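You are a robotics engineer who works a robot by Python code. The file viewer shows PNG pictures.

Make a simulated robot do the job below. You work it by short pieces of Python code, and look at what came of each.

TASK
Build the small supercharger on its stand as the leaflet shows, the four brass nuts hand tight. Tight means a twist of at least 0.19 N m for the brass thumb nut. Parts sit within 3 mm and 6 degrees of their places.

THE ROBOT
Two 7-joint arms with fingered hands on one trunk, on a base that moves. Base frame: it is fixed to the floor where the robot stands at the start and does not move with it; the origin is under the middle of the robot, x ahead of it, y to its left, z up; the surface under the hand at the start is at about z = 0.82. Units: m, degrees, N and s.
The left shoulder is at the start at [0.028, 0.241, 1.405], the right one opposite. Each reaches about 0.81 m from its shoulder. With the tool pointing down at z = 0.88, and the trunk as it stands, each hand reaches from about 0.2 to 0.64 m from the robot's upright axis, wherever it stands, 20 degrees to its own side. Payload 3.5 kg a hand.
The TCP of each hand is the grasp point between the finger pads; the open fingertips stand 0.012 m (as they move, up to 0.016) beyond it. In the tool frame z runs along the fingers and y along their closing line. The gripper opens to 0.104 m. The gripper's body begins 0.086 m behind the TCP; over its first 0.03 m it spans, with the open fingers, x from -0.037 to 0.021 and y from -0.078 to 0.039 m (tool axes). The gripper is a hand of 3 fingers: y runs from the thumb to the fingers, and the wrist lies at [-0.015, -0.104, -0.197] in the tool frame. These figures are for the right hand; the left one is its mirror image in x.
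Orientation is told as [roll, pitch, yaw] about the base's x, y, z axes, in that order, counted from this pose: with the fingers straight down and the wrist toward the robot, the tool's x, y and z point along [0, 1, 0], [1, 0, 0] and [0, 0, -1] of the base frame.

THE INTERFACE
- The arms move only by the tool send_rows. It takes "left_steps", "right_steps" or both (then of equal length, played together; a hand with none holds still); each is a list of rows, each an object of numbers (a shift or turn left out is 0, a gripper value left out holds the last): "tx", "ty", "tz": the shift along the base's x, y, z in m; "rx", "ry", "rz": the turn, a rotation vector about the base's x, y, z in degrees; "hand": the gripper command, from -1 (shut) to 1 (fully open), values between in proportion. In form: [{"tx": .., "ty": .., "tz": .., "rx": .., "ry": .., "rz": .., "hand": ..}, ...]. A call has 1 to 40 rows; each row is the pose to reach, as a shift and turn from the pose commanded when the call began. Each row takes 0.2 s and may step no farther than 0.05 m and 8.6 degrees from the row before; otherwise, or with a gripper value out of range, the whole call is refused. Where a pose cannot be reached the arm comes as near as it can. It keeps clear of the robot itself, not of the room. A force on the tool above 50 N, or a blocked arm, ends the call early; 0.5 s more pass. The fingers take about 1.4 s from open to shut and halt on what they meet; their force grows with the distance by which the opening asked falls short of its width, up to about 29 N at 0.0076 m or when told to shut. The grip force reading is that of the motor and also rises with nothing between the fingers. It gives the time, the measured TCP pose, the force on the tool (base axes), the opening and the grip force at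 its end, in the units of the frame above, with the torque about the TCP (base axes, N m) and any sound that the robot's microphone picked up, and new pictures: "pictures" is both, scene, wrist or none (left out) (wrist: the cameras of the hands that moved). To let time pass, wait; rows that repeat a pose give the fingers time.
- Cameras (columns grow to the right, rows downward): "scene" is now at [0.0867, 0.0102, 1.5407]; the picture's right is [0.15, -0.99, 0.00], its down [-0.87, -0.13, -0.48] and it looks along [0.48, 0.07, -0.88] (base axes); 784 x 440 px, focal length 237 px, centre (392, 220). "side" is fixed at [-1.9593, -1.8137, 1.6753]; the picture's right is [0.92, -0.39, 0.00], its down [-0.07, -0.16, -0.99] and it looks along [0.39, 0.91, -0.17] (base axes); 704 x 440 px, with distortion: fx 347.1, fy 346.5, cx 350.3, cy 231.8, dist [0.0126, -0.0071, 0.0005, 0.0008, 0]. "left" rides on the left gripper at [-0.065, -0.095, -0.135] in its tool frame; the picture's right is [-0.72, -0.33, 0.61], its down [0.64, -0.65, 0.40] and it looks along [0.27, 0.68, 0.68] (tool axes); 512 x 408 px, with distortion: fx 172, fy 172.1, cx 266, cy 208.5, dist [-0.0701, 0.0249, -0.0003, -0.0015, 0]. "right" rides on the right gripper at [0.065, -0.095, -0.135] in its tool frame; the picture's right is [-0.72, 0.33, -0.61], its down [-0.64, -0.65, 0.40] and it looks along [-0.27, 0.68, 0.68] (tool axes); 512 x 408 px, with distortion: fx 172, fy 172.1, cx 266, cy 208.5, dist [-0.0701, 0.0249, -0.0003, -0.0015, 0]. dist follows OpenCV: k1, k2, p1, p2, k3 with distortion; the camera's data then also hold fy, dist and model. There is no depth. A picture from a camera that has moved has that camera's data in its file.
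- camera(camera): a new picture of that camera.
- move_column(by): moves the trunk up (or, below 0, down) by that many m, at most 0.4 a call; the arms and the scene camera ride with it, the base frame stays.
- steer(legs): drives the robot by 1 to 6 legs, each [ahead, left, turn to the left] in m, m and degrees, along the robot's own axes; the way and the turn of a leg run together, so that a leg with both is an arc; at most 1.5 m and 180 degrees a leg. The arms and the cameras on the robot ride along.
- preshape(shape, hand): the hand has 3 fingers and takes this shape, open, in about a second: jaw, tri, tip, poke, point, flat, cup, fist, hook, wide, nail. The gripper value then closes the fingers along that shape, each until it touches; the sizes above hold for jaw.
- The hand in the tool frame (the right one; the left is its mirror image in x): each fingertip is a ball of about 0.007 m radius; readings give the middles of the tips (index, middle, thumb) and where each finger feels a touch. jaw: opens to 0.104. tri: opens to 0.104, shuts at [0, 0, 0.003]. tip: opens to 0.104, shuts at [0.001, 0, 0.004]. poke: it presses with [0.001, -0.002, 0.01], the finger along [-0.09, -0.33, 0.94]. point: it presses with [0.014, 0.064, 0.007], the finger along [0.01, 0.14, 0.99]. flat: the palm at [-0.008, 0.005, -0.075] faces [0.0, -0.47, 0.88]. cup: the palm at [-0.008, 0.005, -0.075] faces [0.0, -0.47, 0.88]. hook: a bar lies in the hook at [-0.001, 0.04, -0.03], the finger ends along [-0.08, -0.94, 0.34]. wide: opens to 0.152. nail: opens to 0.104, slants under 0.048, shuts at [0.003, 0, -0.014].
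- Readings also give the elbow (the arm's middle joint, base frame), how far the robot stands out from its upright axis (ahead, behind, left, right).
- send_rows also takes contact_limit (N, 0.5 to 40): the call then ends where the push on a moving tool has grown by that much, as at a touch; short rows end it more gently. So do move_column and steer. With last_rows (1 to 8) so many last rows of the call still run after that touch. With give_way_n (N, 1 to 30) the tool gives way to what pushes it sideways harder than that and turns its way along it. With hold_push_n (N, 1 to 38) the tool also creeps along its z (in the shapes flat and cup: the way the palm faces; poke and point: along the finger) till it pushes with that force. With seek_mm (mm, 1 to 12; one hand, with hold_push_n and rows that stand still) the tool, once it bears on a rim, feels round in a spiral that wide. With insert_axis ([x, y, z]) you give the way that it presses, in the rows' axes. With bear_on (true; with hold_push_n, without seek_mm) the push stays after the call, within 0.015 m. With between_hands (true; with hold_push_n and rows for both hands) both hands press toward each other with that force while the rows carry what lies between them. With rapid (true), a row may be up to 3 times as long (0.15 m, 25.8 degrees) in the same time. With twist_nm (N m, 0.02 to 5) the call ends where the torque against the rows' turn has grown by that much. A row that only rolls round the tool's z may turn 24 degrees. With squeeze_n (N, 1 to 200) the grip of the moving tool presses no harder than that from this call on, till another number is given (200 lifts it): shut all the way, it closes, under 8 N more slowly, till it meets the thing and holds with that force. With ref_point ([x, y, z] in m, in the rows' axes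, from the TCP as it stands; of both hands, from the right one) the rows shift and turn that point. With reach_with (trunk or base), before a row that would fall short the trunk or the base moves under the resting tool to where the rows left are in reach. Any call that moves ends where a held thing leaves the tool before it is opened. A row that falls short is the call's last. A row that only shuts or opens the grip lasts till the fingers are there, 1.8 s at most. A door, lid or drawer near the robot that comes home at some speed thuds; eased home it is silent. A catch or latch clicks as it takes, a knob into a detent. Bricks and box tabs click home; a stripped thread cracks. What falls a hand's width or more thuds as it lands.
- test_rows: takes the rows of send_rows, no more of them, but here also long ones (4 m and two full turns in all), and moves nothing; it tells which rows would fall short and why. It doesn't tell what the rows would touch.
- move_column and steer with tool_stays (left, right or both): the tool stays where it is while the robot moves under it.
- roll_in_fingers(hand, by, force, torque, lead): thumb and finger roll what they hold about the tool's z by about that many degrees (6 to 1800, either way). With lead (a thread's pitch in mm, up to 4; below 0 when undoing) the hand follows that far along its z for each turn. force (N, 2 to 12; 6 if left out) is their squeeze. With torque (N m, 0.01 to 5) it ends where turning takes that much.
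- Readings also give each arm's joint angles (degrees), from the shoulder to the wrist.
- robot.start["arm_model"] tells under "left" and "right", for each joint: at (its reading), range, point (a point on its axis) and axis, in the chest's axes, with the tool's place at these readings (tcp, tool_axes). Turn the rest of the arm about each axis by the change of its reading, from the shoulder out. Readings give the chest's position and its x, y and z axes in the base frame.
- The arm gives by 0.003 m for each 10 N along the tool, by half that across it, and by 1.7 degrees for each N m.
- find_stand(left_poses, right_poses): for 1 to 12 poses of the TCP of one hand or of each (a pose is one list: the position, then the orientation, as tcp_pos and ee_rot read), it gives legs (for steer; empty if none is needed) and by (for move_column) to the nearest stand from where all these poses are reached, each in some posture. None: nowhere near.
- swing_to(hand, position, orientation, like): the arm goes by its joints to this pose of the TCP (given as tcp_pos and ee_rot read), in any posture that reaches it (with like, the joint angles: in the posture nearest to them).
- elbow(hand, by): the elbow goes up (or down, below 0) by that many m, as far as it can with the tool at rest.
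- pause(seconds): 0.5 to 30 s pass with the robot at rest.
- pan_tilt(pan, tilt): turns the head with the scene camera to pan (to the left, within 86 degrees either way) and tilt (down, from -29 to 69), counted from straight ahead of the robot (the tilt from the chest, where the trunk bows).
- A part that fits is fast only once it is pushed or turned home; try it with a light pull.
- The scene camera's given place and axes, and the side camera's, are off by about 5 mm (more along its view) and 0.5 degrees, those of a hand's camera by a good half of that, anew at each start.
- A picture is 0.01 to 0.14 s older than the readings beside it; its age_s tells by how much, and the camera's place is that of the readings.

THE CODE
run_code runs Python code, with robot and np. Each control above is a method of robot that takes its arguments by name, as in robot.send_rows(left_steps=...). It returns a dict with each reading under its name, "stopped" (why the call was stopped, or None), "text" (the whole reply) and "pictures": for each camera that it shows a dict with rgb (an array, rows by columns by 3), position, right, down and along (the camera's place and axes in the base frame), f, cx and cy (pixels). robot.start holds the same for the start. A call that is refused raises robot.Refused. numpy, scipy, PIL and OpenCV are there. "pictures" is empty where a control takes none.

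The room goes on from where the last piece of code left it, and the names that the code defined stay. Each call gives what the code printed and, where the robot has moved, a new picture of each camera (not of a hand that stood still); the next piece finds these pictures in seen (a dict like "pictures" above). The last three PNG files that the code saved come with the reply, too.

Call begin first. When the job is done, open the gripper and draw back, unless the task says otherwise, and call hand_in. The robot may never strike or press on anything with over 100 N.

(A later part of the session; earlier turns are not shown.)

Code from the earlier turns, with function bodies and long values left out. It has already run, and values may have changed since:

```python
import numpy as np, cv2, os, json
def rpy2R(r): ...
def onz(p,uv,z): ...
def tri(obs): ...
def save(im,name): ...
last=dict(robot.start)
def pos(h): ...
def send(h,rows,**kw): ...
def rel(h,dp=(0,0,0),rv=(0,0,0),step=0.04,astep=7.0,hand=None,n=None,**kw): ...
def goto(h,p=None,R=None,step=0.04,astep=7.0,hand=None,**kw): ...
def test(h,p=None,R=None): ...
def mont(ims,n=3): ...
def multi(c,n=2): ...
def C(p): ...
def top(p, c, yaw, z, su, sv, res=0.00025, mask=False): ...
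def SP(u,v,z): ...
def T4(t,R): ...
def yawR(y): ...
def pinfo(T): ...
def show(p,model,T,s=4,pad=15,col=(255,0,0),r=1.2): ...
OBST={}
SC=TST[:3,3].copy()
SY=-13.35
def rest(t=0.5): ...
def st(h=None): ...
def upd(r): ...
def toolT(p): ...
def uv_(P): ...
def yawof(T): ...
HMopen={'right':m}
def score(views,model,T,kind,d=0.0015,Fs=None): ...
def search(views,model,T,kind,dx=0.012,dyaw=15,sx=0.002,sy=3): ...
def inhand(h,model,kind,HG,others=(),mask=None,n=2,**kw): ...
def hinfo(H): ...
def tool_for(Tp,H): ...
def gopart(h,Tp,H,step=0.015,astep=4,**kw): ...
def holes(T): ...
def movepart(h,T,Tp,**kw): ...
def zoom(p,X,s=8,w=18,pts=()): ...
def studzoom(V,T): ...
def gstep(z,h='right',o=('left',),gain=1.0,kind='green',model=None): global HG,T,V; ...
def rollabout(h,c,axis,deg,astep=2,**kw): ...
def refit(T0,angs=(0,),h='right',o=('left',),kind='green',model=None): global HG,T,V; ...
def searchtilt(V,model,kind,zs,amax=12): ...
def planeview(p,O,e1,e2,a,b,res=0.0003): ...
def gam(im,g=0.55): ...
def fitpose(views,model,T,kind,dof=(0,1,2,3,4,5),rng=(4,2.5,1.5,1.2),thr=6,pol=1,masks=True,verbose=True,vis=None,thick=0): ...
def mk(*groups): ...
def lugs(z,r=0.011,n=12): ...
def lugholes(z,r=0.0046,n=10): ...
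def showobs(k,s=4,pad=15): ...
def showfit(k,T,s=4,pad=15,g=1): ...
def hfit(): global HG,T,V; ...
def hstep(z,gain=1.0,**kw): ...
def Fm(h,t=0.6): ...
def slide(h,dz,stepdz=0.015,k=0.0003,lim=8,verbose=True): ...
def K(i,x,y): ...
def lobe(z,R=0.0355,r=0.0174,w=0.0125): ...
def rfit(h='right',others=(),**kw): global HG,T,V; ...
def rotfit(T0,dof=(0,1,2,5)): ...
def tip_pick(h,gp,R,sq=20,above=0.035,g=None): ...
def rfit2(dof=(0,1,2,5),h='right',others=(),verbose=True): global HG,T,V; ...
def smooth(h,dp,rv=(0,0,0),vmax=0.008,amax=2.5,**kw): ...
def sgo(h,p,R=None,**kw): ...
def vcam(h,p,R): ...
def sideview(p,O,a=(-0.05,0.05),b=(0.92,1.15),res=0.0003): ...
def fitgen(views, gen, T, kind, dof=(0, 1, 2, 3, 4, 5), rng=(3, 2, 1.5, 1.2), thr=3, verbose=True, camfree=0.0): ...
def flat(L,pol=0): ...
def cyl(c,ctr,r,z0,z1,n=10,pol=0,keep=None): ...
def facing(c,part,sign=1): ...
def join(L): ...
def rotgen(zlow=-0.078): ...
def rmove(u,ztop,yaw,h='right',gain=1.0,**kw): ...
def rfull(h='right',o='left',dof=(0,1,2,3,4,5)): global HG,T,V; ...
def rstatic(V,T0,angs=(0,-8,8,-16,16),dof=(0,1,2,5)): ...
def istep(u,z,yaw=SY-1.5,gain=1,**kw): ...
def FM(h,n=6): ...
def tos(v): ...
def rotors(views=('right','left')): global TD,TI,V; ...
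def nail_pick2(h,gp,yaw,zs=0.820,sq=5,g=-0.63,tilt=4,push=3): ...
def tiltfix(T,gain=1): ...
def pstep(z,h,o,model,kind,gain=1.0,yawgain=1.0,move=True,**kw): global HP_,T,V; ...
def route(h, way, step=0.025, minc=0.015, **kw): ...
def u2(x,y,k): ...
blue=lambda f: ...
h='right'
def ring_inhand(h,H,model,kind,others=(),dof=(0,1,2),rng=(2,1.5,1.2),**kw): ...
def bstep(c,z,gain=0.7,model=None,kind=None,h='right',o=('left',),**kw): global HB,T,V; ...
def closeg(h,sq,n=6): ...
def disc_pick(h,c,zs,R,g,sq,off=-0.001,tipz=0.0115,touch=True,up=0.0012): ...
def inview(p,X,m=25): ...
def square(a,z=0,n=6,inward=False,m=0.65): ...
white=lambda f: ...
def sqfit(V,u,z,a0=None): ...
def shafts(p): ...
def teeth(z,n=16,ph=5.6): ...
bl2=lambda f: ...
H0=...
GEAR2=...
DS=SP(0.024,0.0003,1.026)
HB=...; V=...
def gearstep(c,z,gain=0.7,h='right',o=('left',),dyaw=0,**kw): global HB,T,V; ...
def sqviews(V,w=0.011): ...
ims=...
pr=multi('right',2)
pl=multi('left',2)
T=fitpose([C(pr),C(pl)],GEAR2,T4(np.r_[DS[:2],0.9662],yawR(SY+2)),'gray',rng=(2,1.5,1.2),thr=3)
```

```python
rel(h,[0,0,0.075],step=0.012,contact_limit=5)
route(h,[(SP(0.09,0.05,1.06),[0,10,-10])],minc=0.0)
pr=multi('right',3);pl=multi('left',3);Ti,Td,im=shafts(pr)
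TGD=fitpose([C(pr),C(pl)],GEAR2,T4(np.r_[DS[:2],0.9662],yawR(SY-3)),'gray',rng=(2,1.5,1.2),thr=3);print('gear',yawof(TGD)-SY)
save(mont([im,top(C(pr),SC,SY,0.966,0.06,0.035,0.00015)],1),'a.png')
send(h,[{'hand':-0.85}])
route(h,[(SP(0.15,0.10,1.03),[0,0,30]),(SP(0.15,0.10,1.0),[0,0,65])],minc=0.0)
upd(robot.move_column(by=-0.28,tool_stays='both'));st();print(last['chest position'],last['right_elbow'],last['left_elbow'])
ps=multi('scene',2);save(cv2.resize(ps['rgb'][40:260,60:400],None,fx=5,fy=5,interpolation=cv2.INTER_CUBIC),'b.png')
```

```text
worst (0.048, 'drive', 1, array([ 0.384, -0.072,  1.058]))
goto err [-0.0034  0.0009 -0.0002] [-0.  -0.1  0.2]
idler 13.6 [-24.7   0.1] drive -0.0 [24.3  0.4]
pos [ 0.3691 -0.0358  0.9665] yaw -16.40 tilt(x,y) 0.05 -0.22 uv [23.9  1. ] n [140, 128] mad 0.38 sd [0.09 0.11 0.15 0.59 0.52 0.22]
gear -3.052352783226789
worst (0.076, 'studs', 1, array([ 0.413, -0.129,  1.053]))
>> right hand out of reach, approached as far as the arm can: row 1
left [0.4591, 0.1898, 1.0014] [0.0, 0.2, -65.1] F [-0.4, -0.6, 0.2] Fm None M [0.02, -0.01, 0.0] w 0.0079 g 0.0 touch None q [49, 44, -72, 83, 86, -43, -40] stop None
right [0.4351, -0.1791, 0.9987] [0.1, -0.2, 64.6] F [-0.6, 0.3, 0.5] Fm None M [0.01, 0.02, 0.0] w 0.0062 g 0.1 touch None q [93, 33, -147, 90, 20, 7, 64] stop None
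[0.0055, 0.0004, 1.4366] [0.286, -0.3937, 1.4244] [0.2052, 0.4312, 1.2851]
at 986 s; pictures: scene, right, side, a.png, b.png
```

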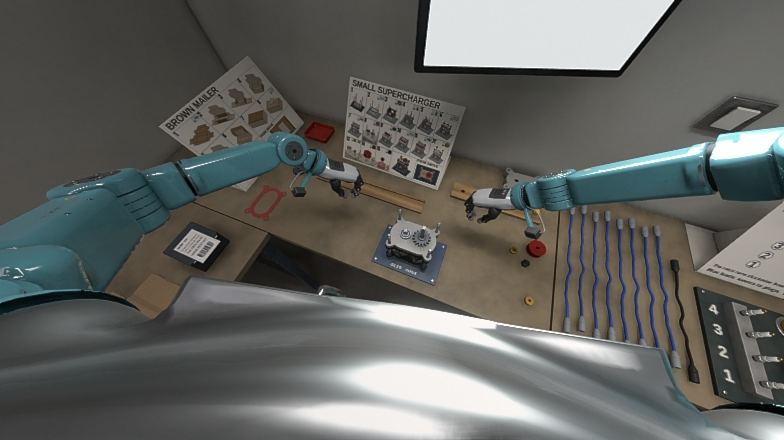

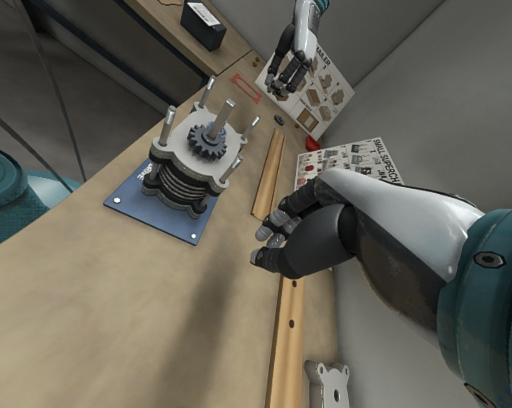

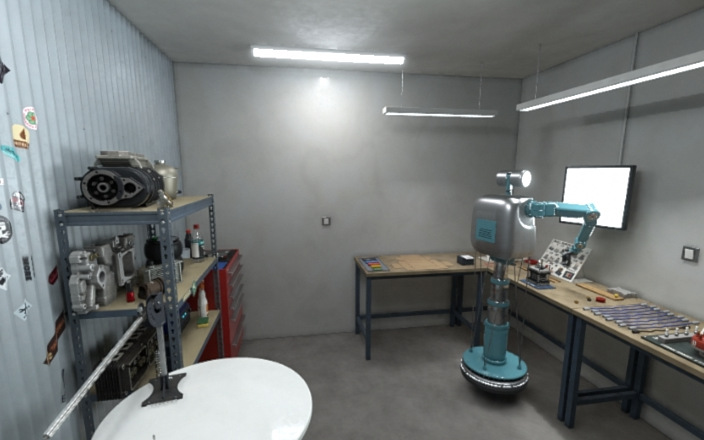

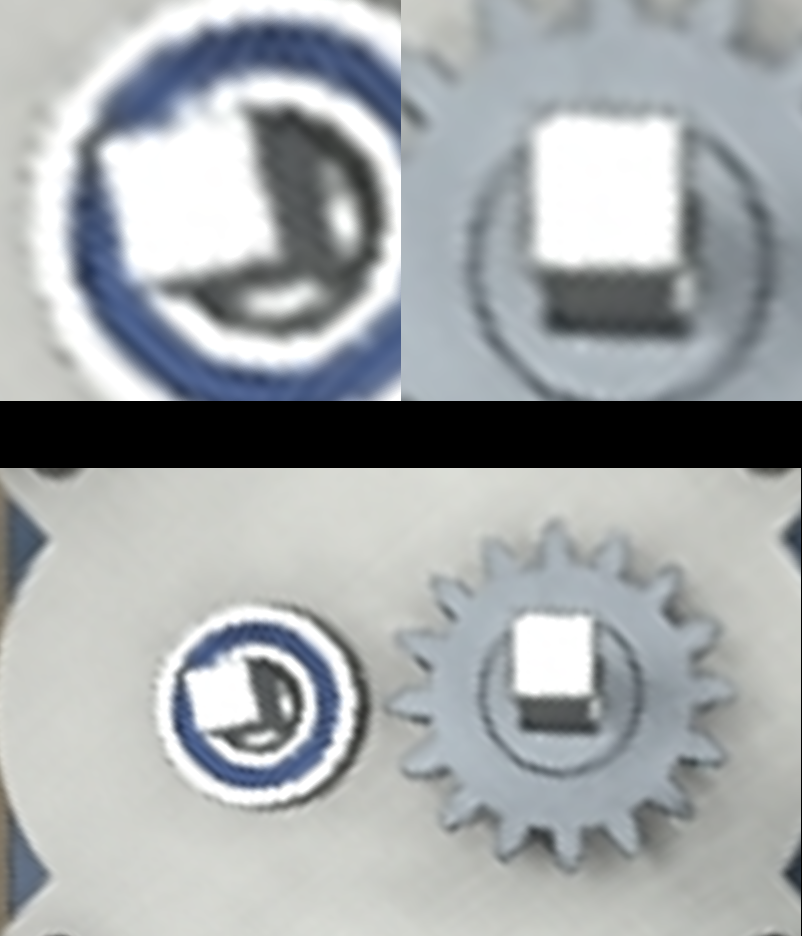

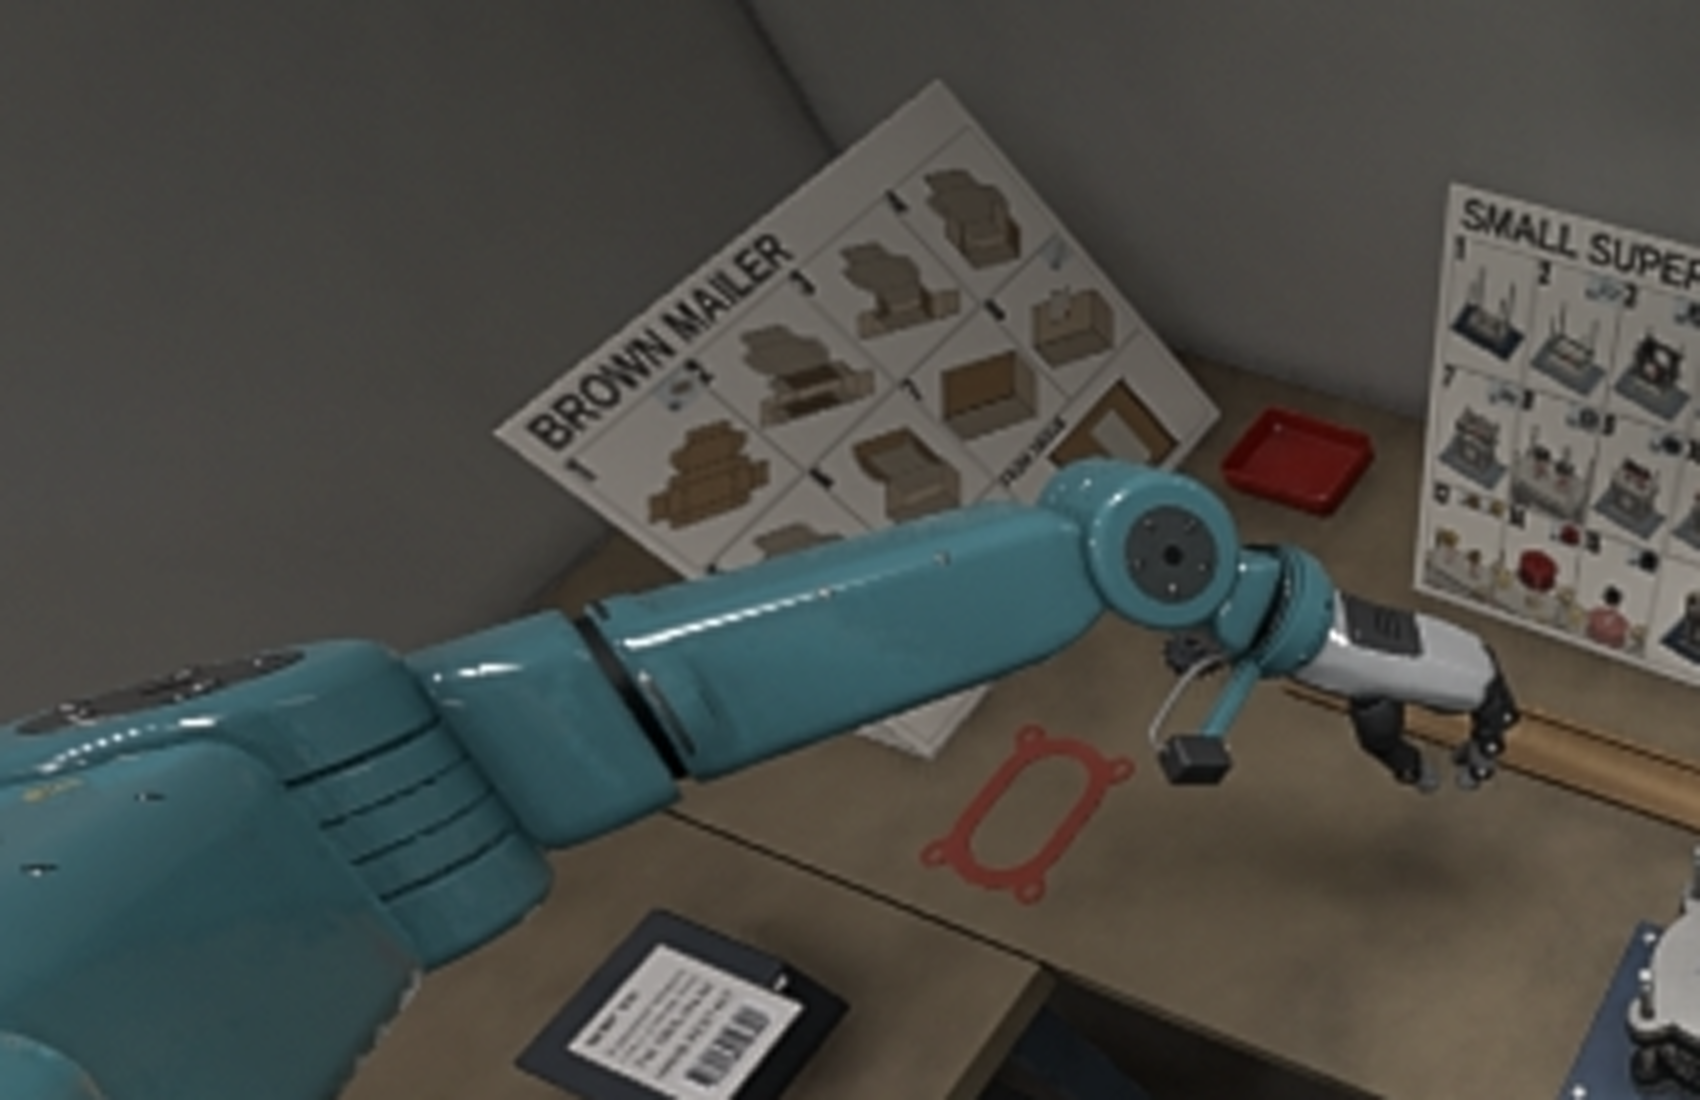

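```python
goto(h,SP(0.2,0.14,1.02),[0,0,5],step=0.03);st(h)
upd(robot.elbow(hand='right',by=-0.1));st(h)
upd(robot.move_column(by=-0.2,tool_stays='both'));st();print(last['chest position'],last['right_elbow'],last['left_elbow'])
goto(h,SP(0.15,0.10,1.0),[0,0,60],step=0.03);st(h)
h='left'
LV=[]
for p_,r_ in (([0.52,0.40,0.95],[0,0,0]),([0.58,0.50,0.92],[0,0,10])):
    print(test(h,p_,r_)[:100])
    if route(h,[(np.array(p_),r_)]): LV.append(multi(h,3))
st(h)
save(cv2.resize(np.hstack([p['rgb'] for p in LV]),None,fx=1.8,fy=1.8,interpolation=cv2.INTER_CUBIC),'a.png')
```

```text
right [0.4626, -0.2405, 1.0203] [0.0, 0.2, 5.1] F [0.4, 0.5, 0.5] Fm None M [0.01, 0.02, 0.01] w 0.0062 g 0.1 touch None q [81, 49, -120, 105, 24, -44, 89] stop None
right [0.4622, -0.2387, 1.0204] [-0.1, 0.2, 5.3] F [0.5, -1.2, 0.8] Fm None M [0.03, -0.01, 0.0] w 0.0062 g 0.0 touch None q [43, 52, -71, 105, 26, -56, 59] stop None
left [0.46, 0.1913, 1.0012] [0.0, 0.2, -65.1] F [-0.4, 0.5, 0.0] Fm None M [-0.01, -0.01, -0.03] w 0.0079 g 0.1 touch None q [69, 57, -63, 111, 89, -63, -18] stop None
right [0.4615, -0.2395, 1.021] [-0.1, 0.1, 5.3] F [-0.1, -0.3, 0.3] Fm None M [0.0, 0.0, 0.01] w 0.0062 g 0.1 touch None q [66, 61, -58, 129, 51, -82, 56] stop None
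[0.0374, -0.0007, 1.2359] [0.2094, -0.4924, 1.1602] [0.23, 0.4802, 1.1652]
right [0.4369, -0.1806, 0.9997] [-0.2, -0.1, 59.9] F [0.0, 0.0, 0.6] Fm None M [-0.03, -0.03, -0.01] w 0.0062 g 0.0 touch None q [64, 59, -59, 119, 81, -63, -6] stop None
every row is in reach
left fingertips at the last pose, as now bent (base frame): [[0.53, 0.394, 0.9
worst (0.154, 'studs', 2, array([0.468, 0.22 , 0.993]))
every row is in reach
left fingertips at the last pose, as now bent (base frame): [[0.591, 0.494, 0.
worst (0.241, 'leaf', 2, array([0.54 , 0.434, 0.94 ]))
goto err [ 0.      0.0037 -0.0005] [-0.1  0.1  0.2]
left [0.58, 0.4963, 0.9205] [0.1, -0.1, 9.8] F [-0.3, 0.3, 0.3] Fm None M [-0.03, 0.0, 0.02] w 0.0079 g 0.0 touch None q [62, 63, -61, 73, 63, -48, 22] stop None
at 999 s; pictures: scene, right, left, side, a.png
```

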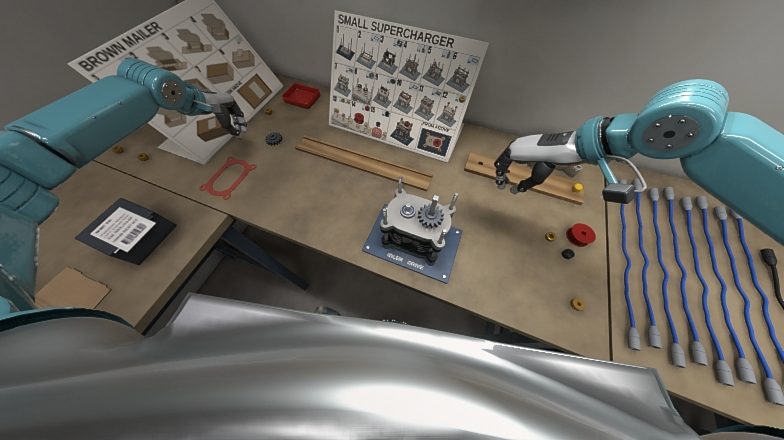

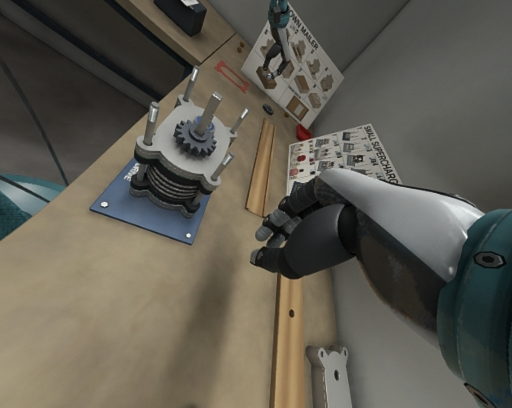

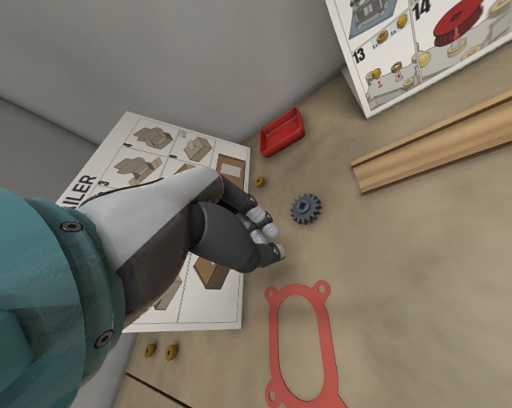

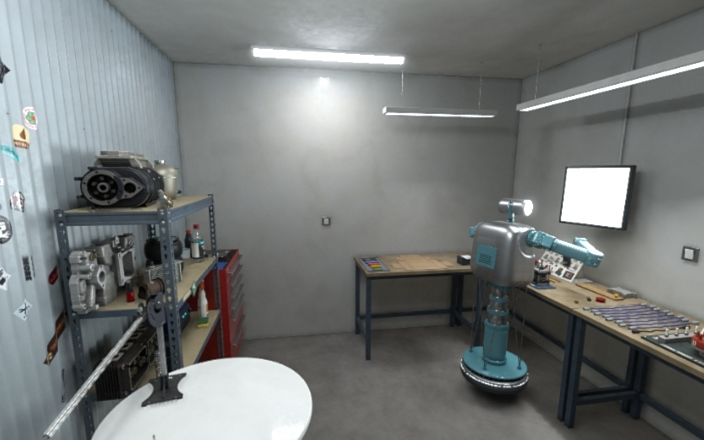

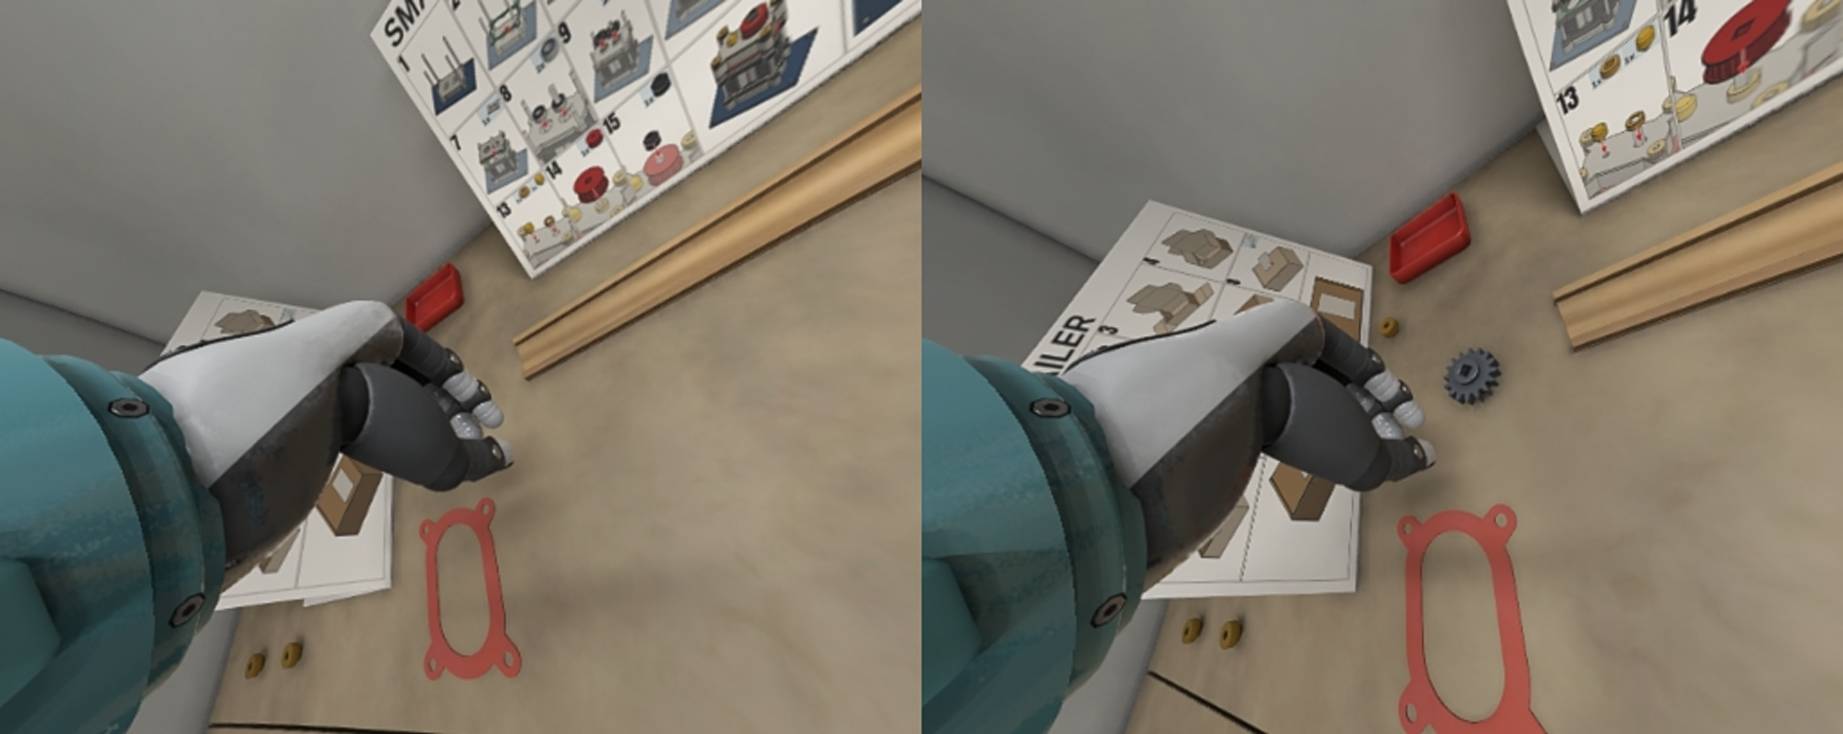

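```python
l1,l2=[C(p) for p in LV];ps=multi('scene',2)
def v2(x,y,k): return (x/1.8-512*k,y/1.8)
GB=onz(l2,np.array([v2(1471,374,1)]),0.832);print('GB',GB)
m_a=onz(l2,np.array([v2(1372,265,1)]),0.822);m_b=onz(l2,np.array([v2(1358,591,1)]),0.822);m_b1=onz(l1,np.array([v2(391,587,0)]),0.822);print(m_a,m_b,m_b1)
m_c,e=tri([(l1,v2(203,291,0)),(l2,v2(1150,200,1))]);print(m_c,e)
ps_=dict(ps)
print('scene top-left', tri([(ps_,(203,-2)),(l2,v2(1150,200,1))]))
for nm,k,uv in (('n2',1,(1389,325)),('n3',1,(1230,633)),('n4',1,(1191,629)),('n3',0,(291,654)),('n4',0,(254,664))): print(nm,onz([l1,l2][k],np.array([v2(*uv,k)]),0.83))
hl=onz(l1,np.array([v2(*uv,0) for uv in ((427,528),(486,507),(511,661),(433,665))]),0.8215);print(hl,hl.mean(0),[np.linalg.norm(hl[i]-hl[i-1]).round(4) for i in range(4)])
save(mont([top(l2,GB,0,0.832,0.035,0.035,0.00012),top(l1,hl.mean(0),0,0.8215,0.08,0.09,0.0003),top(l2,hl.mean(0),0,0.8215,0.08,0.09,0.0003)],3),'a.png')
```

```text
GB [0.6546 0.4725 0.832 ]
[0.9389 0.5477 0.822 ] [0.5252 0.6429 0.822 ] [0.526  0.6458 0.822 ]
[0.9625 0.6895 1.0823] [[-0.1, 0.0], [0.1, -0.0]]
scene top-left (array([0.9061, 0.664 , 1.0824]), [[3.3, 1.1], [-3.7, 1.4]])
n2 [0.7819 0.541  0.83  ]
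n3 [0.522  0.8381 0.83  ]
n4 [0.539  0.9363 0.83  ]
n3 [0.5216 0.838  0.83  ]
n4 [0.539  0.9365 0.83  ]
[[0.5593 0.576  0.8215]
 [0.5408 0.4954 0.8215]
 [0.4258 0.5215 0.8215]
 [0.4461 0.6042 0.8215]] [0.493  0.5493 0.8215] [np.float64(0.1166), np.float64(0.0827), np.float64(0.1179), np.float64(0.0852)]
at 999 s; pictures: a.png
```

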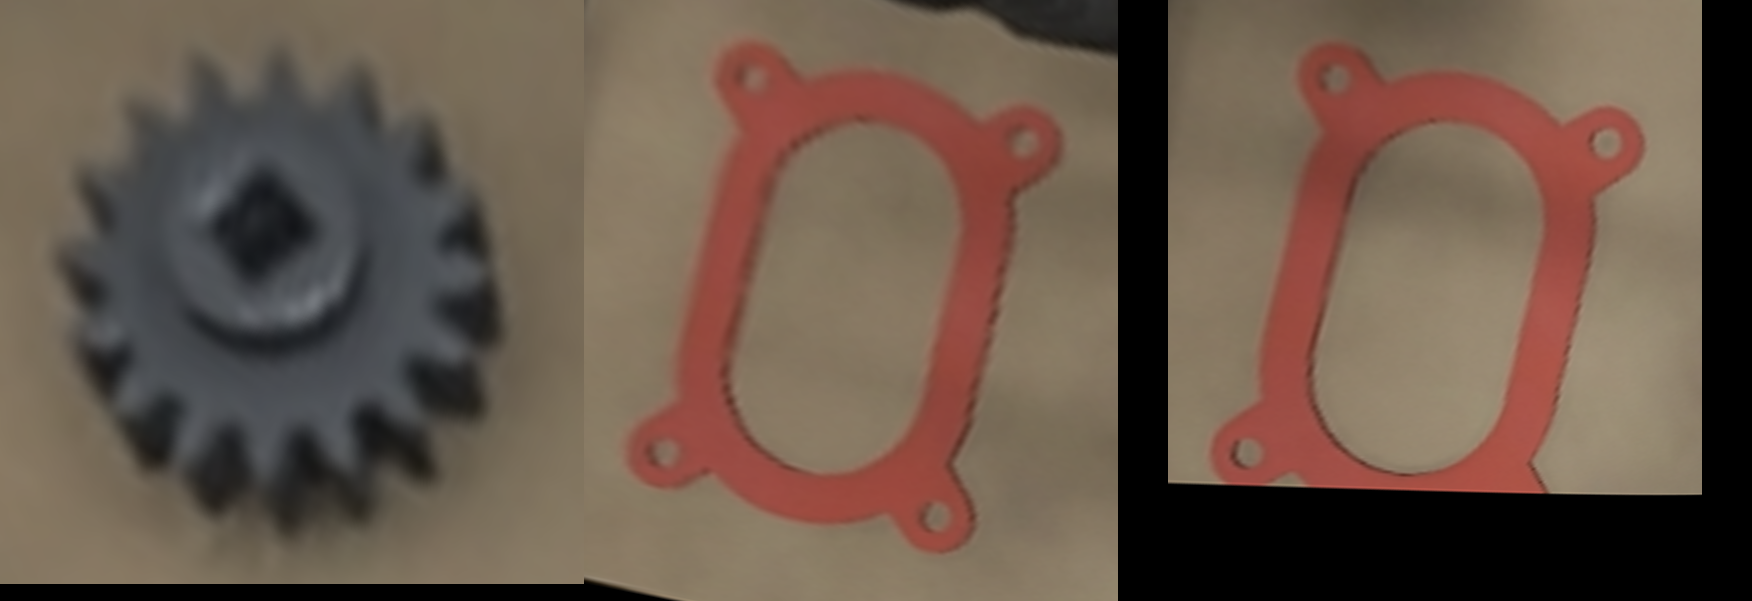

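```python
ma,mb=np.array([0.939,0.548,0.822]),np.array([0.525,0.644,0.822]);mu=m_c-ma
OBST['mailer']=np.array([ma+(mb-ma)*s+mu*t for s in np.linspace(0,1,22) for t in np.linspace(0,1,16)])
GB=np.array([0.658,0.4745,0.832]);Rq=rpy2R([0,0,32.4])
print(test(h,GB,Rq)[:150])
send(h,[{'hand':0.35}]);GV=[]
for d in ([-0.03,0.055,0.06],[-0.005,0.0,0.04]):
    if route(h,[(GB+d,Rq)]): p=multi(h,3);p['mask']=HMopen[h]*0;GV.append(p)
V=[C(p) for p in GV]
c_=[]
for a in (28,33,38,43,48):
    T=fitpose(V,GEAR2,T4(GB,yawR(a)),'gray',dof=(0,1,5),rng=(2,1.5,1.2),thr=3);c_.append(T)
save(mont([top(v,GB,38,0.838,0.035,0.035,0.0001) for v in V],2),'a.png')
save(mont([show(v,GEAR2,c_[2],s=10,pad=10) for v in V],2),'b.png')
```

```text
every row is in reach
left fingertips at the last pose, as now bent (base frame): [[0.67, 0.477, 0.827], [0.661, 0.492, 0.827], [0.648, 0.47, 0.828]]
worst (0.09, 'mailer', 2, array([0.628, 0.53 , 0.892]))
goto err [-0.0008 -0.0034 -0.0003] [ 0.2  0.  -0. ]
worst (0.104, 'mailer', 2, array([0.641, 0.504, 0.882]))
pos [0.6588 0.4746 0.832 ] yaw 27.04 tilt(x,y) 0.00 0.00 uv [-539.6  165. ] n [96, 106] mad 0.70 sd [0.21 0.24 0.55]
pos [0.6583 0.474  0.832 ] yaw 36.85 tilt(x,y) 0.00 0.00 uv [-538.9  164.6] n [87, 150] mad 0.37 sd [0.09 0.09 0.19]
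pos [0.6583 0.474  0.832 ] yaw 36.94 tilt(x,y) 0.00 0.00 uv [-538.9  164.6] n [88, 149] mad 0.35 sd [0.08 0.08 0.18]
pos [0.6583 0.474  0.832 ] yaw 36.93 tilt(x,y) 0.00 0.00 uv [-538.9  164.6] n [91, 151] mad 0.39 sd [0.09 0.09 0.19]
pos [0.659  0.4749 0.832 ] yaw 47.43 tilt(x,y) 0.00 0.00 uv [-540.   165.1] n [106, 92] mad 0.62 sd [0.18 0.2  0.46]
at 1002 s; pictures: scene, left, side, a.png, b.png
```

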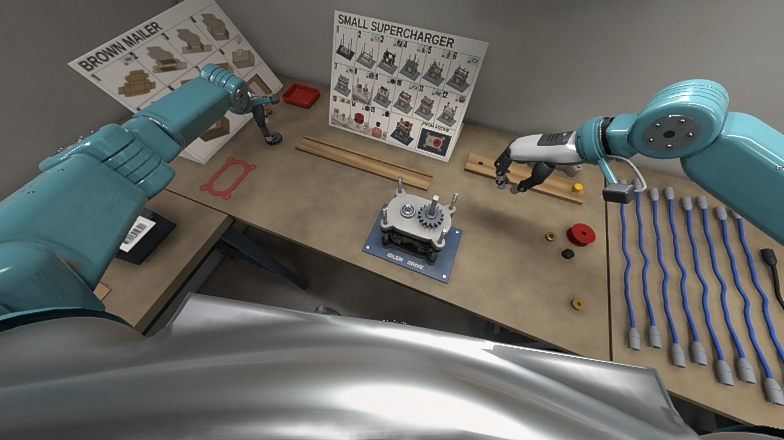

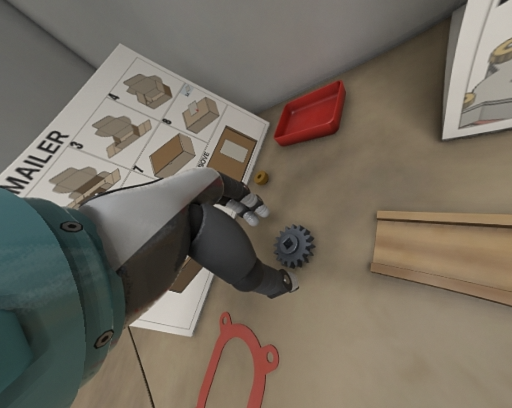

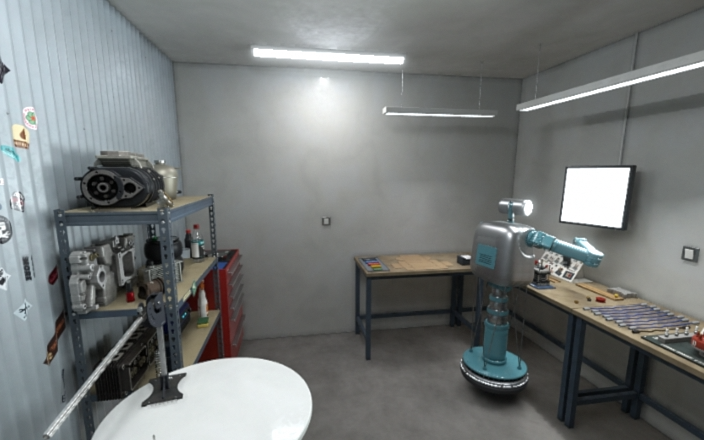

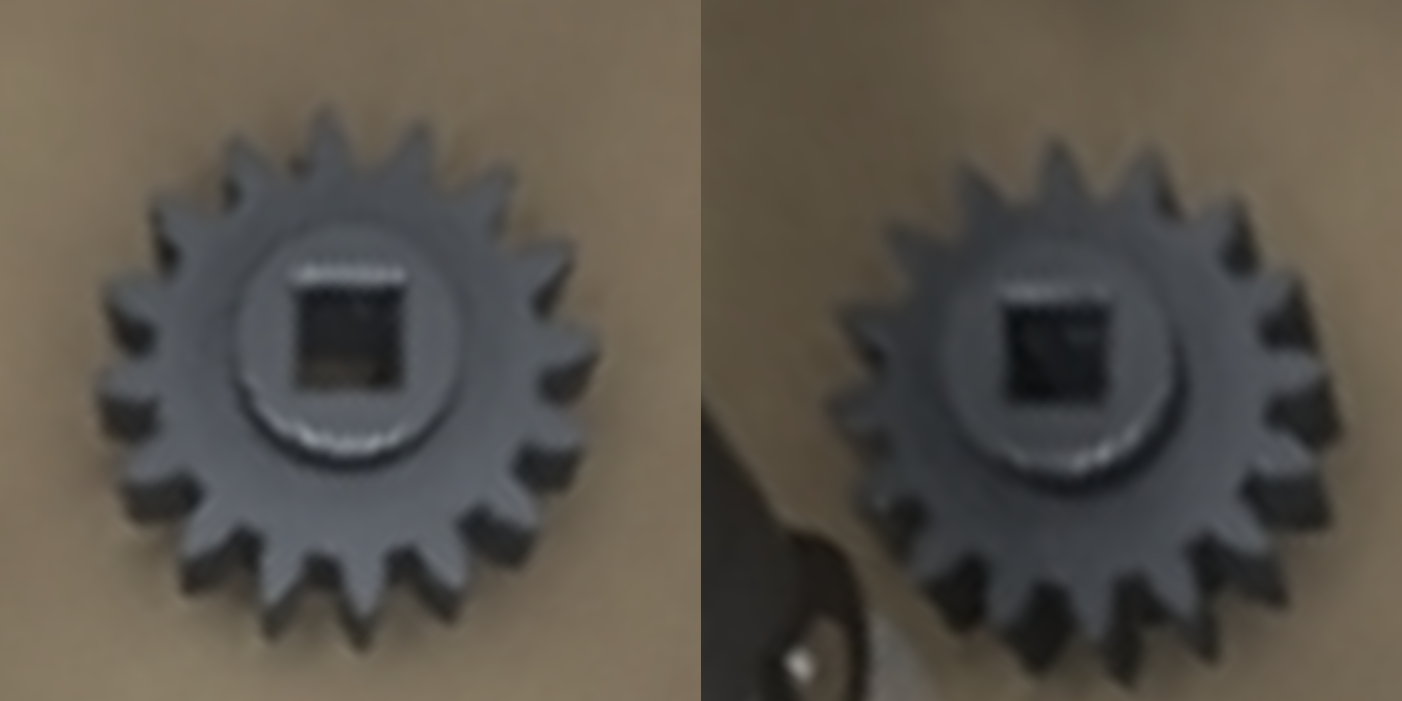

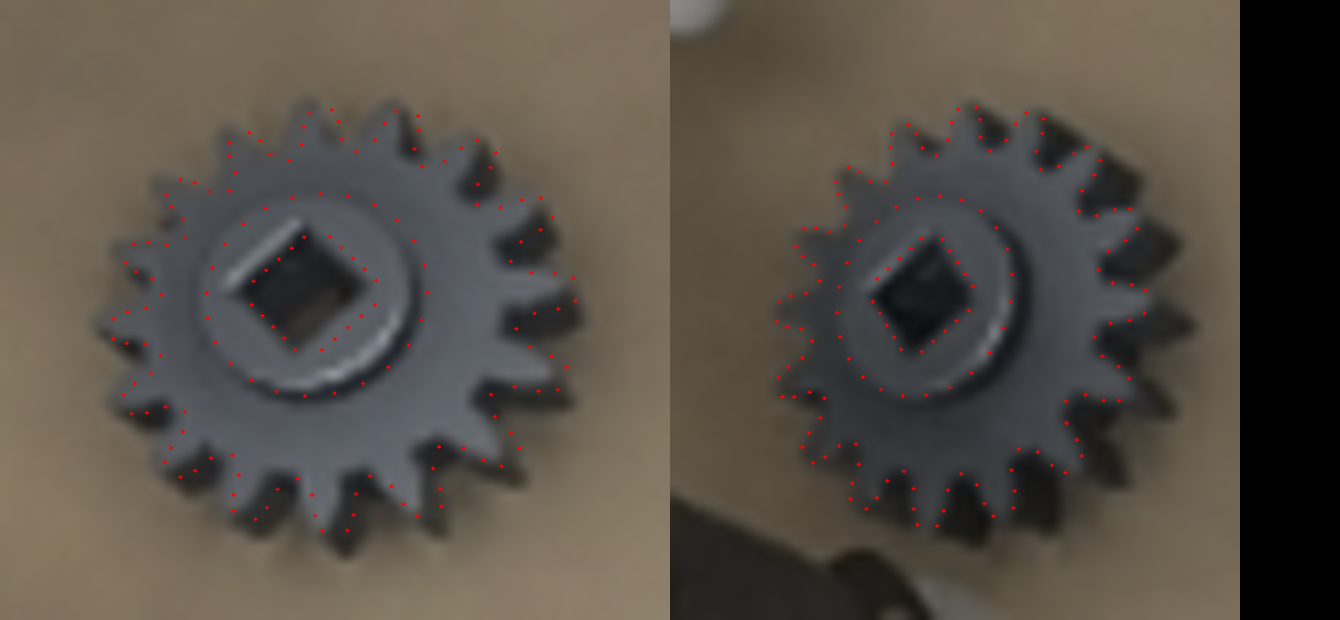

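```python
TGB=T4([0.6586,0.4744,0.832],yawR(36.9));Rq=rpy2R([0,0,31.3])
p0=disc_pick(h,TGB[:3,3],0.8185,Rq,0.35,9,off=-0.0005)
if p0 is not None:
    rel(h,[0,0,0.015],step=0.005);st(h);print(FM(h,2))
    H0=np.linalg.inv(toolT(p0))@TGB
    HB,T,V=ring_inhand(h,H0,GEAR2,'gray',dof=(0,1,5),rng=(2.5,2,1.5,1.2),thr=3);print(hinfo(H0),hinfo(HB))
    save(mont([zoom(C(p0),TGB[:3,3],8,50),show(V[0],GEAR2,T,s=10,pad=20)],2),'a.png')
```

```text
goto err [ 0.0011  0.0001 -0.0029] [-0.3 -0.2  0. ]
settle [ 0.0008 -0.001   0.0006]
left [0.6598, 0.4742, 0.8322] [0.2, -0.2, 31.3] F [-0.4, 1.0, 0.5] Fm [0.1, 0.13, 0.18] M [0.03, -0.05, 0.03] w 0.0454 g 9.1 touch [[-0.0058, 0.0262, 0.0057], [0.0091, 0.0222, 0.0031], [-0.0014, -0.0269, 0.003]] q [67, 31, -61, 26, 46, -41, 36] stop None
[[-0.0061, 0.0301, 0.0039], [0.0111, 0.0288, 0.0024], [-0.0003, -0.0311, 0.0032]]
left [0.6603, 0.4749, 0.847] [0.2, -0.1, 31.3] F [-0.2, 0.2, -2.3] Fm None M [0.03, 0.01, -0.04] w 0.0433 g 9.0 touch [[-0.0052, 0.0247, 0.0036], [0.0105, 0.0229, 0.0038], [0.0005, -0.0271, 0.0025]] q [67, 34, -61, 33, 44, -45, 38] stop None
(array([-0.36 , -0.275, -1.595]), array([-0.01 ,  0.005, -0.01 ]))
pos [0.6586 0.4735 0.8467] yaw 36.54 tilt(x,y) -0.01 0.05 uv [-538.5  165.1] n [132] mad 0.43 sd [0.14 0.15 0.35]
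inhand t [ 0.6 -0.5 -0.4] rot [ 0.14 -0.16 -5.75] inhand t [-0.4 -2.2 -0.4] rot [ 0.14 -0.16 -5.38]
at 1012 s; pictures: scene, left, side, a.png
```

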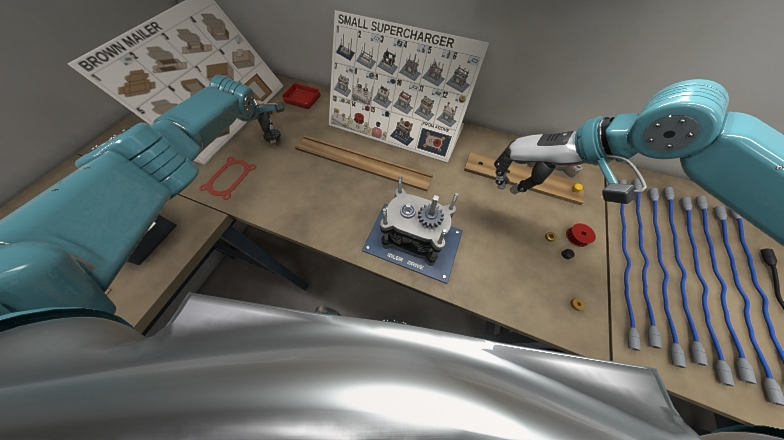

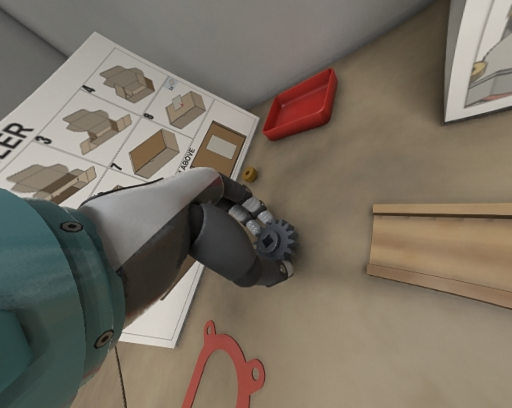

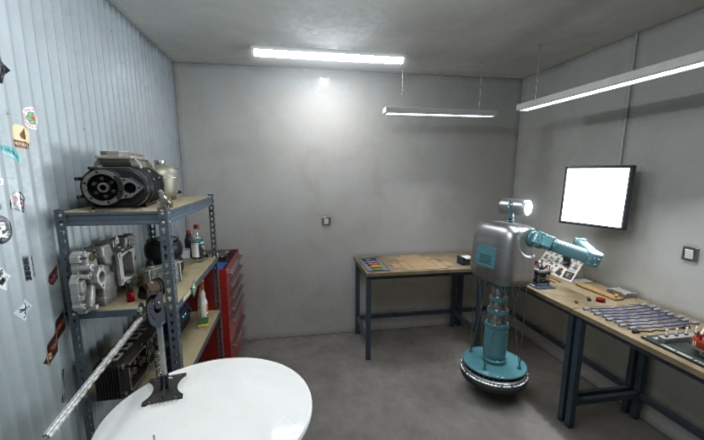

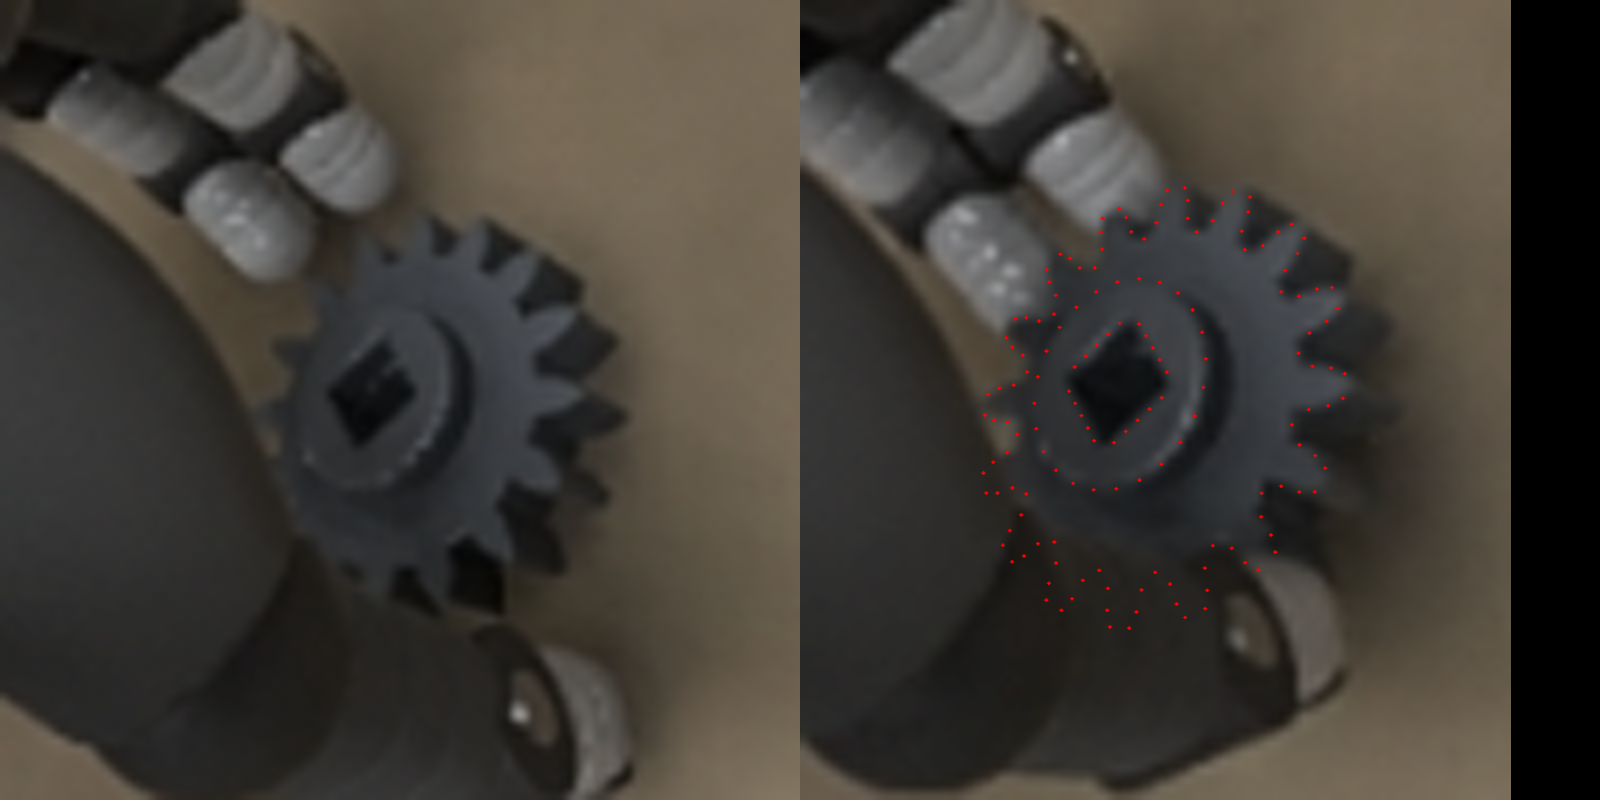

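```python
IS=SP(-0.0243,0.0003,0.975)
sgo(h,[0.53,0.27,0.97],[0,0,10],vmax=0.02,amax=3)
upd(robot.move_column(by=0.13,tool_stays='both'));st()
HB[:3,3]=[0,-0.0015,-0.0002]
Tp=T4(np.r_[IS[:2],1.03],yawR(SY+13.6));p_,R_=tool_for(Tp,HB)
print(test(h,p_,R_)[:200])
if route(h,[(SP(-0.12,0.04,1.035),R_),(p_,R_)],step=0.02,astep=4,minc=0.01):
    rel(h,[0,0,-0.03],step=0.008,contact_limit=3)
    HB,T,V=ring_inhand(h,HB,GEAR2,'gray',others=('right',),dof=(0,1,2,5),rng=(2.5,2,1.5,1.2),thr=3);print(hinfo(HB))
    gk=dict(h='left',o=('right',))
    gearstep(IS,0.993,0.8,dyaw=13.6-(yawof(T)-SY),**gk);gearstep(IS,0.991,0.5,**gk)
    save(mont([show(v,GEAR2,T,s=10,pad=15) for v in V],2),'a.png');st(h)
```

```text
left [0.5262, 0.2678, 0.9685] [-0.1, 0.5, 9.7] F [0.0, -0.2, -2.0] Fm None M [0.03, 0.0, -0.01] w 0.0428 g 9.2 touch [[-0.0055, 0.0247, 0.004], [0.0105, 0.0232, 0.0039], [0.0005, -0.0268, 0.0028]] q [53, 47, -73, 94, 30, -61, 67] stop None
right [0.4367, -0.1809, 0.9971] [0.0, 0.0, 59.8] F [1.0, -0.6, 0.3] Fm None M [0.02, -0.01, -0.05] w 0.0062 g 0.1 touch None q [51, 53, -68, 103, 74, -48, -17] stop None
every row is in reach
left fingertips at the last pose, as now bent (base frame): [[0.412, 0.003, 1.028], [0.411, 0.021, 1.028], [0.352, 0.015, 1.028]]
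worst (0.037, 'studs', 0, array([0.401, 0.039, 1.032]))
goto err [-0.0038  0.0007 -0.0017] [-0.   0.2 -0.1]
pos [0.3785 0.0127 0.998 ] yaw 0.33 tilt(x,y) -0.09 0.03 uv [-25.4  -1.1] n [131, 120] mad 0.41 sd [0.14 0.14 0.15 0.23]
inhand t [ 0.2 -0.6  1.3] rot [ 0.14 -0.16 -5.3 ]
off [-0.  -0.8] z 0.9931 ang 13.8 inhand t [ 0.5 -0.2  2. ] rot [ 0.14 -0.16 -5.48] [-0.5, -0.3, -2.7] [0.0, 0.04, 0.01]
off [-0.6 -0.6] z 0.9895 ang 13.7 inhand t [-0.  -1.   1.1] rot [ 0.14 -0.16 -5.35] [-0.2, 0.2, -2.2] [-0.02, 0.01, -0.01]
left [0.3805, 0.0118, 0.991] [0.1, -0.2, -5.0] F [-0.2, 0.2, -2.2] Fm None M [-0.02, 0.01, -0.01] w 0.0428 g 9.1 touch [[-0.0051, 0.0255, 0.0042], [0.0111, 0.0231, 0.0046], [-0.0002, -0.0262, 0.0028]] q [51, 20, -85, 114, 14, -93, 82] stop None
at 1026 s; pictures: scene, left, side, a.png
```

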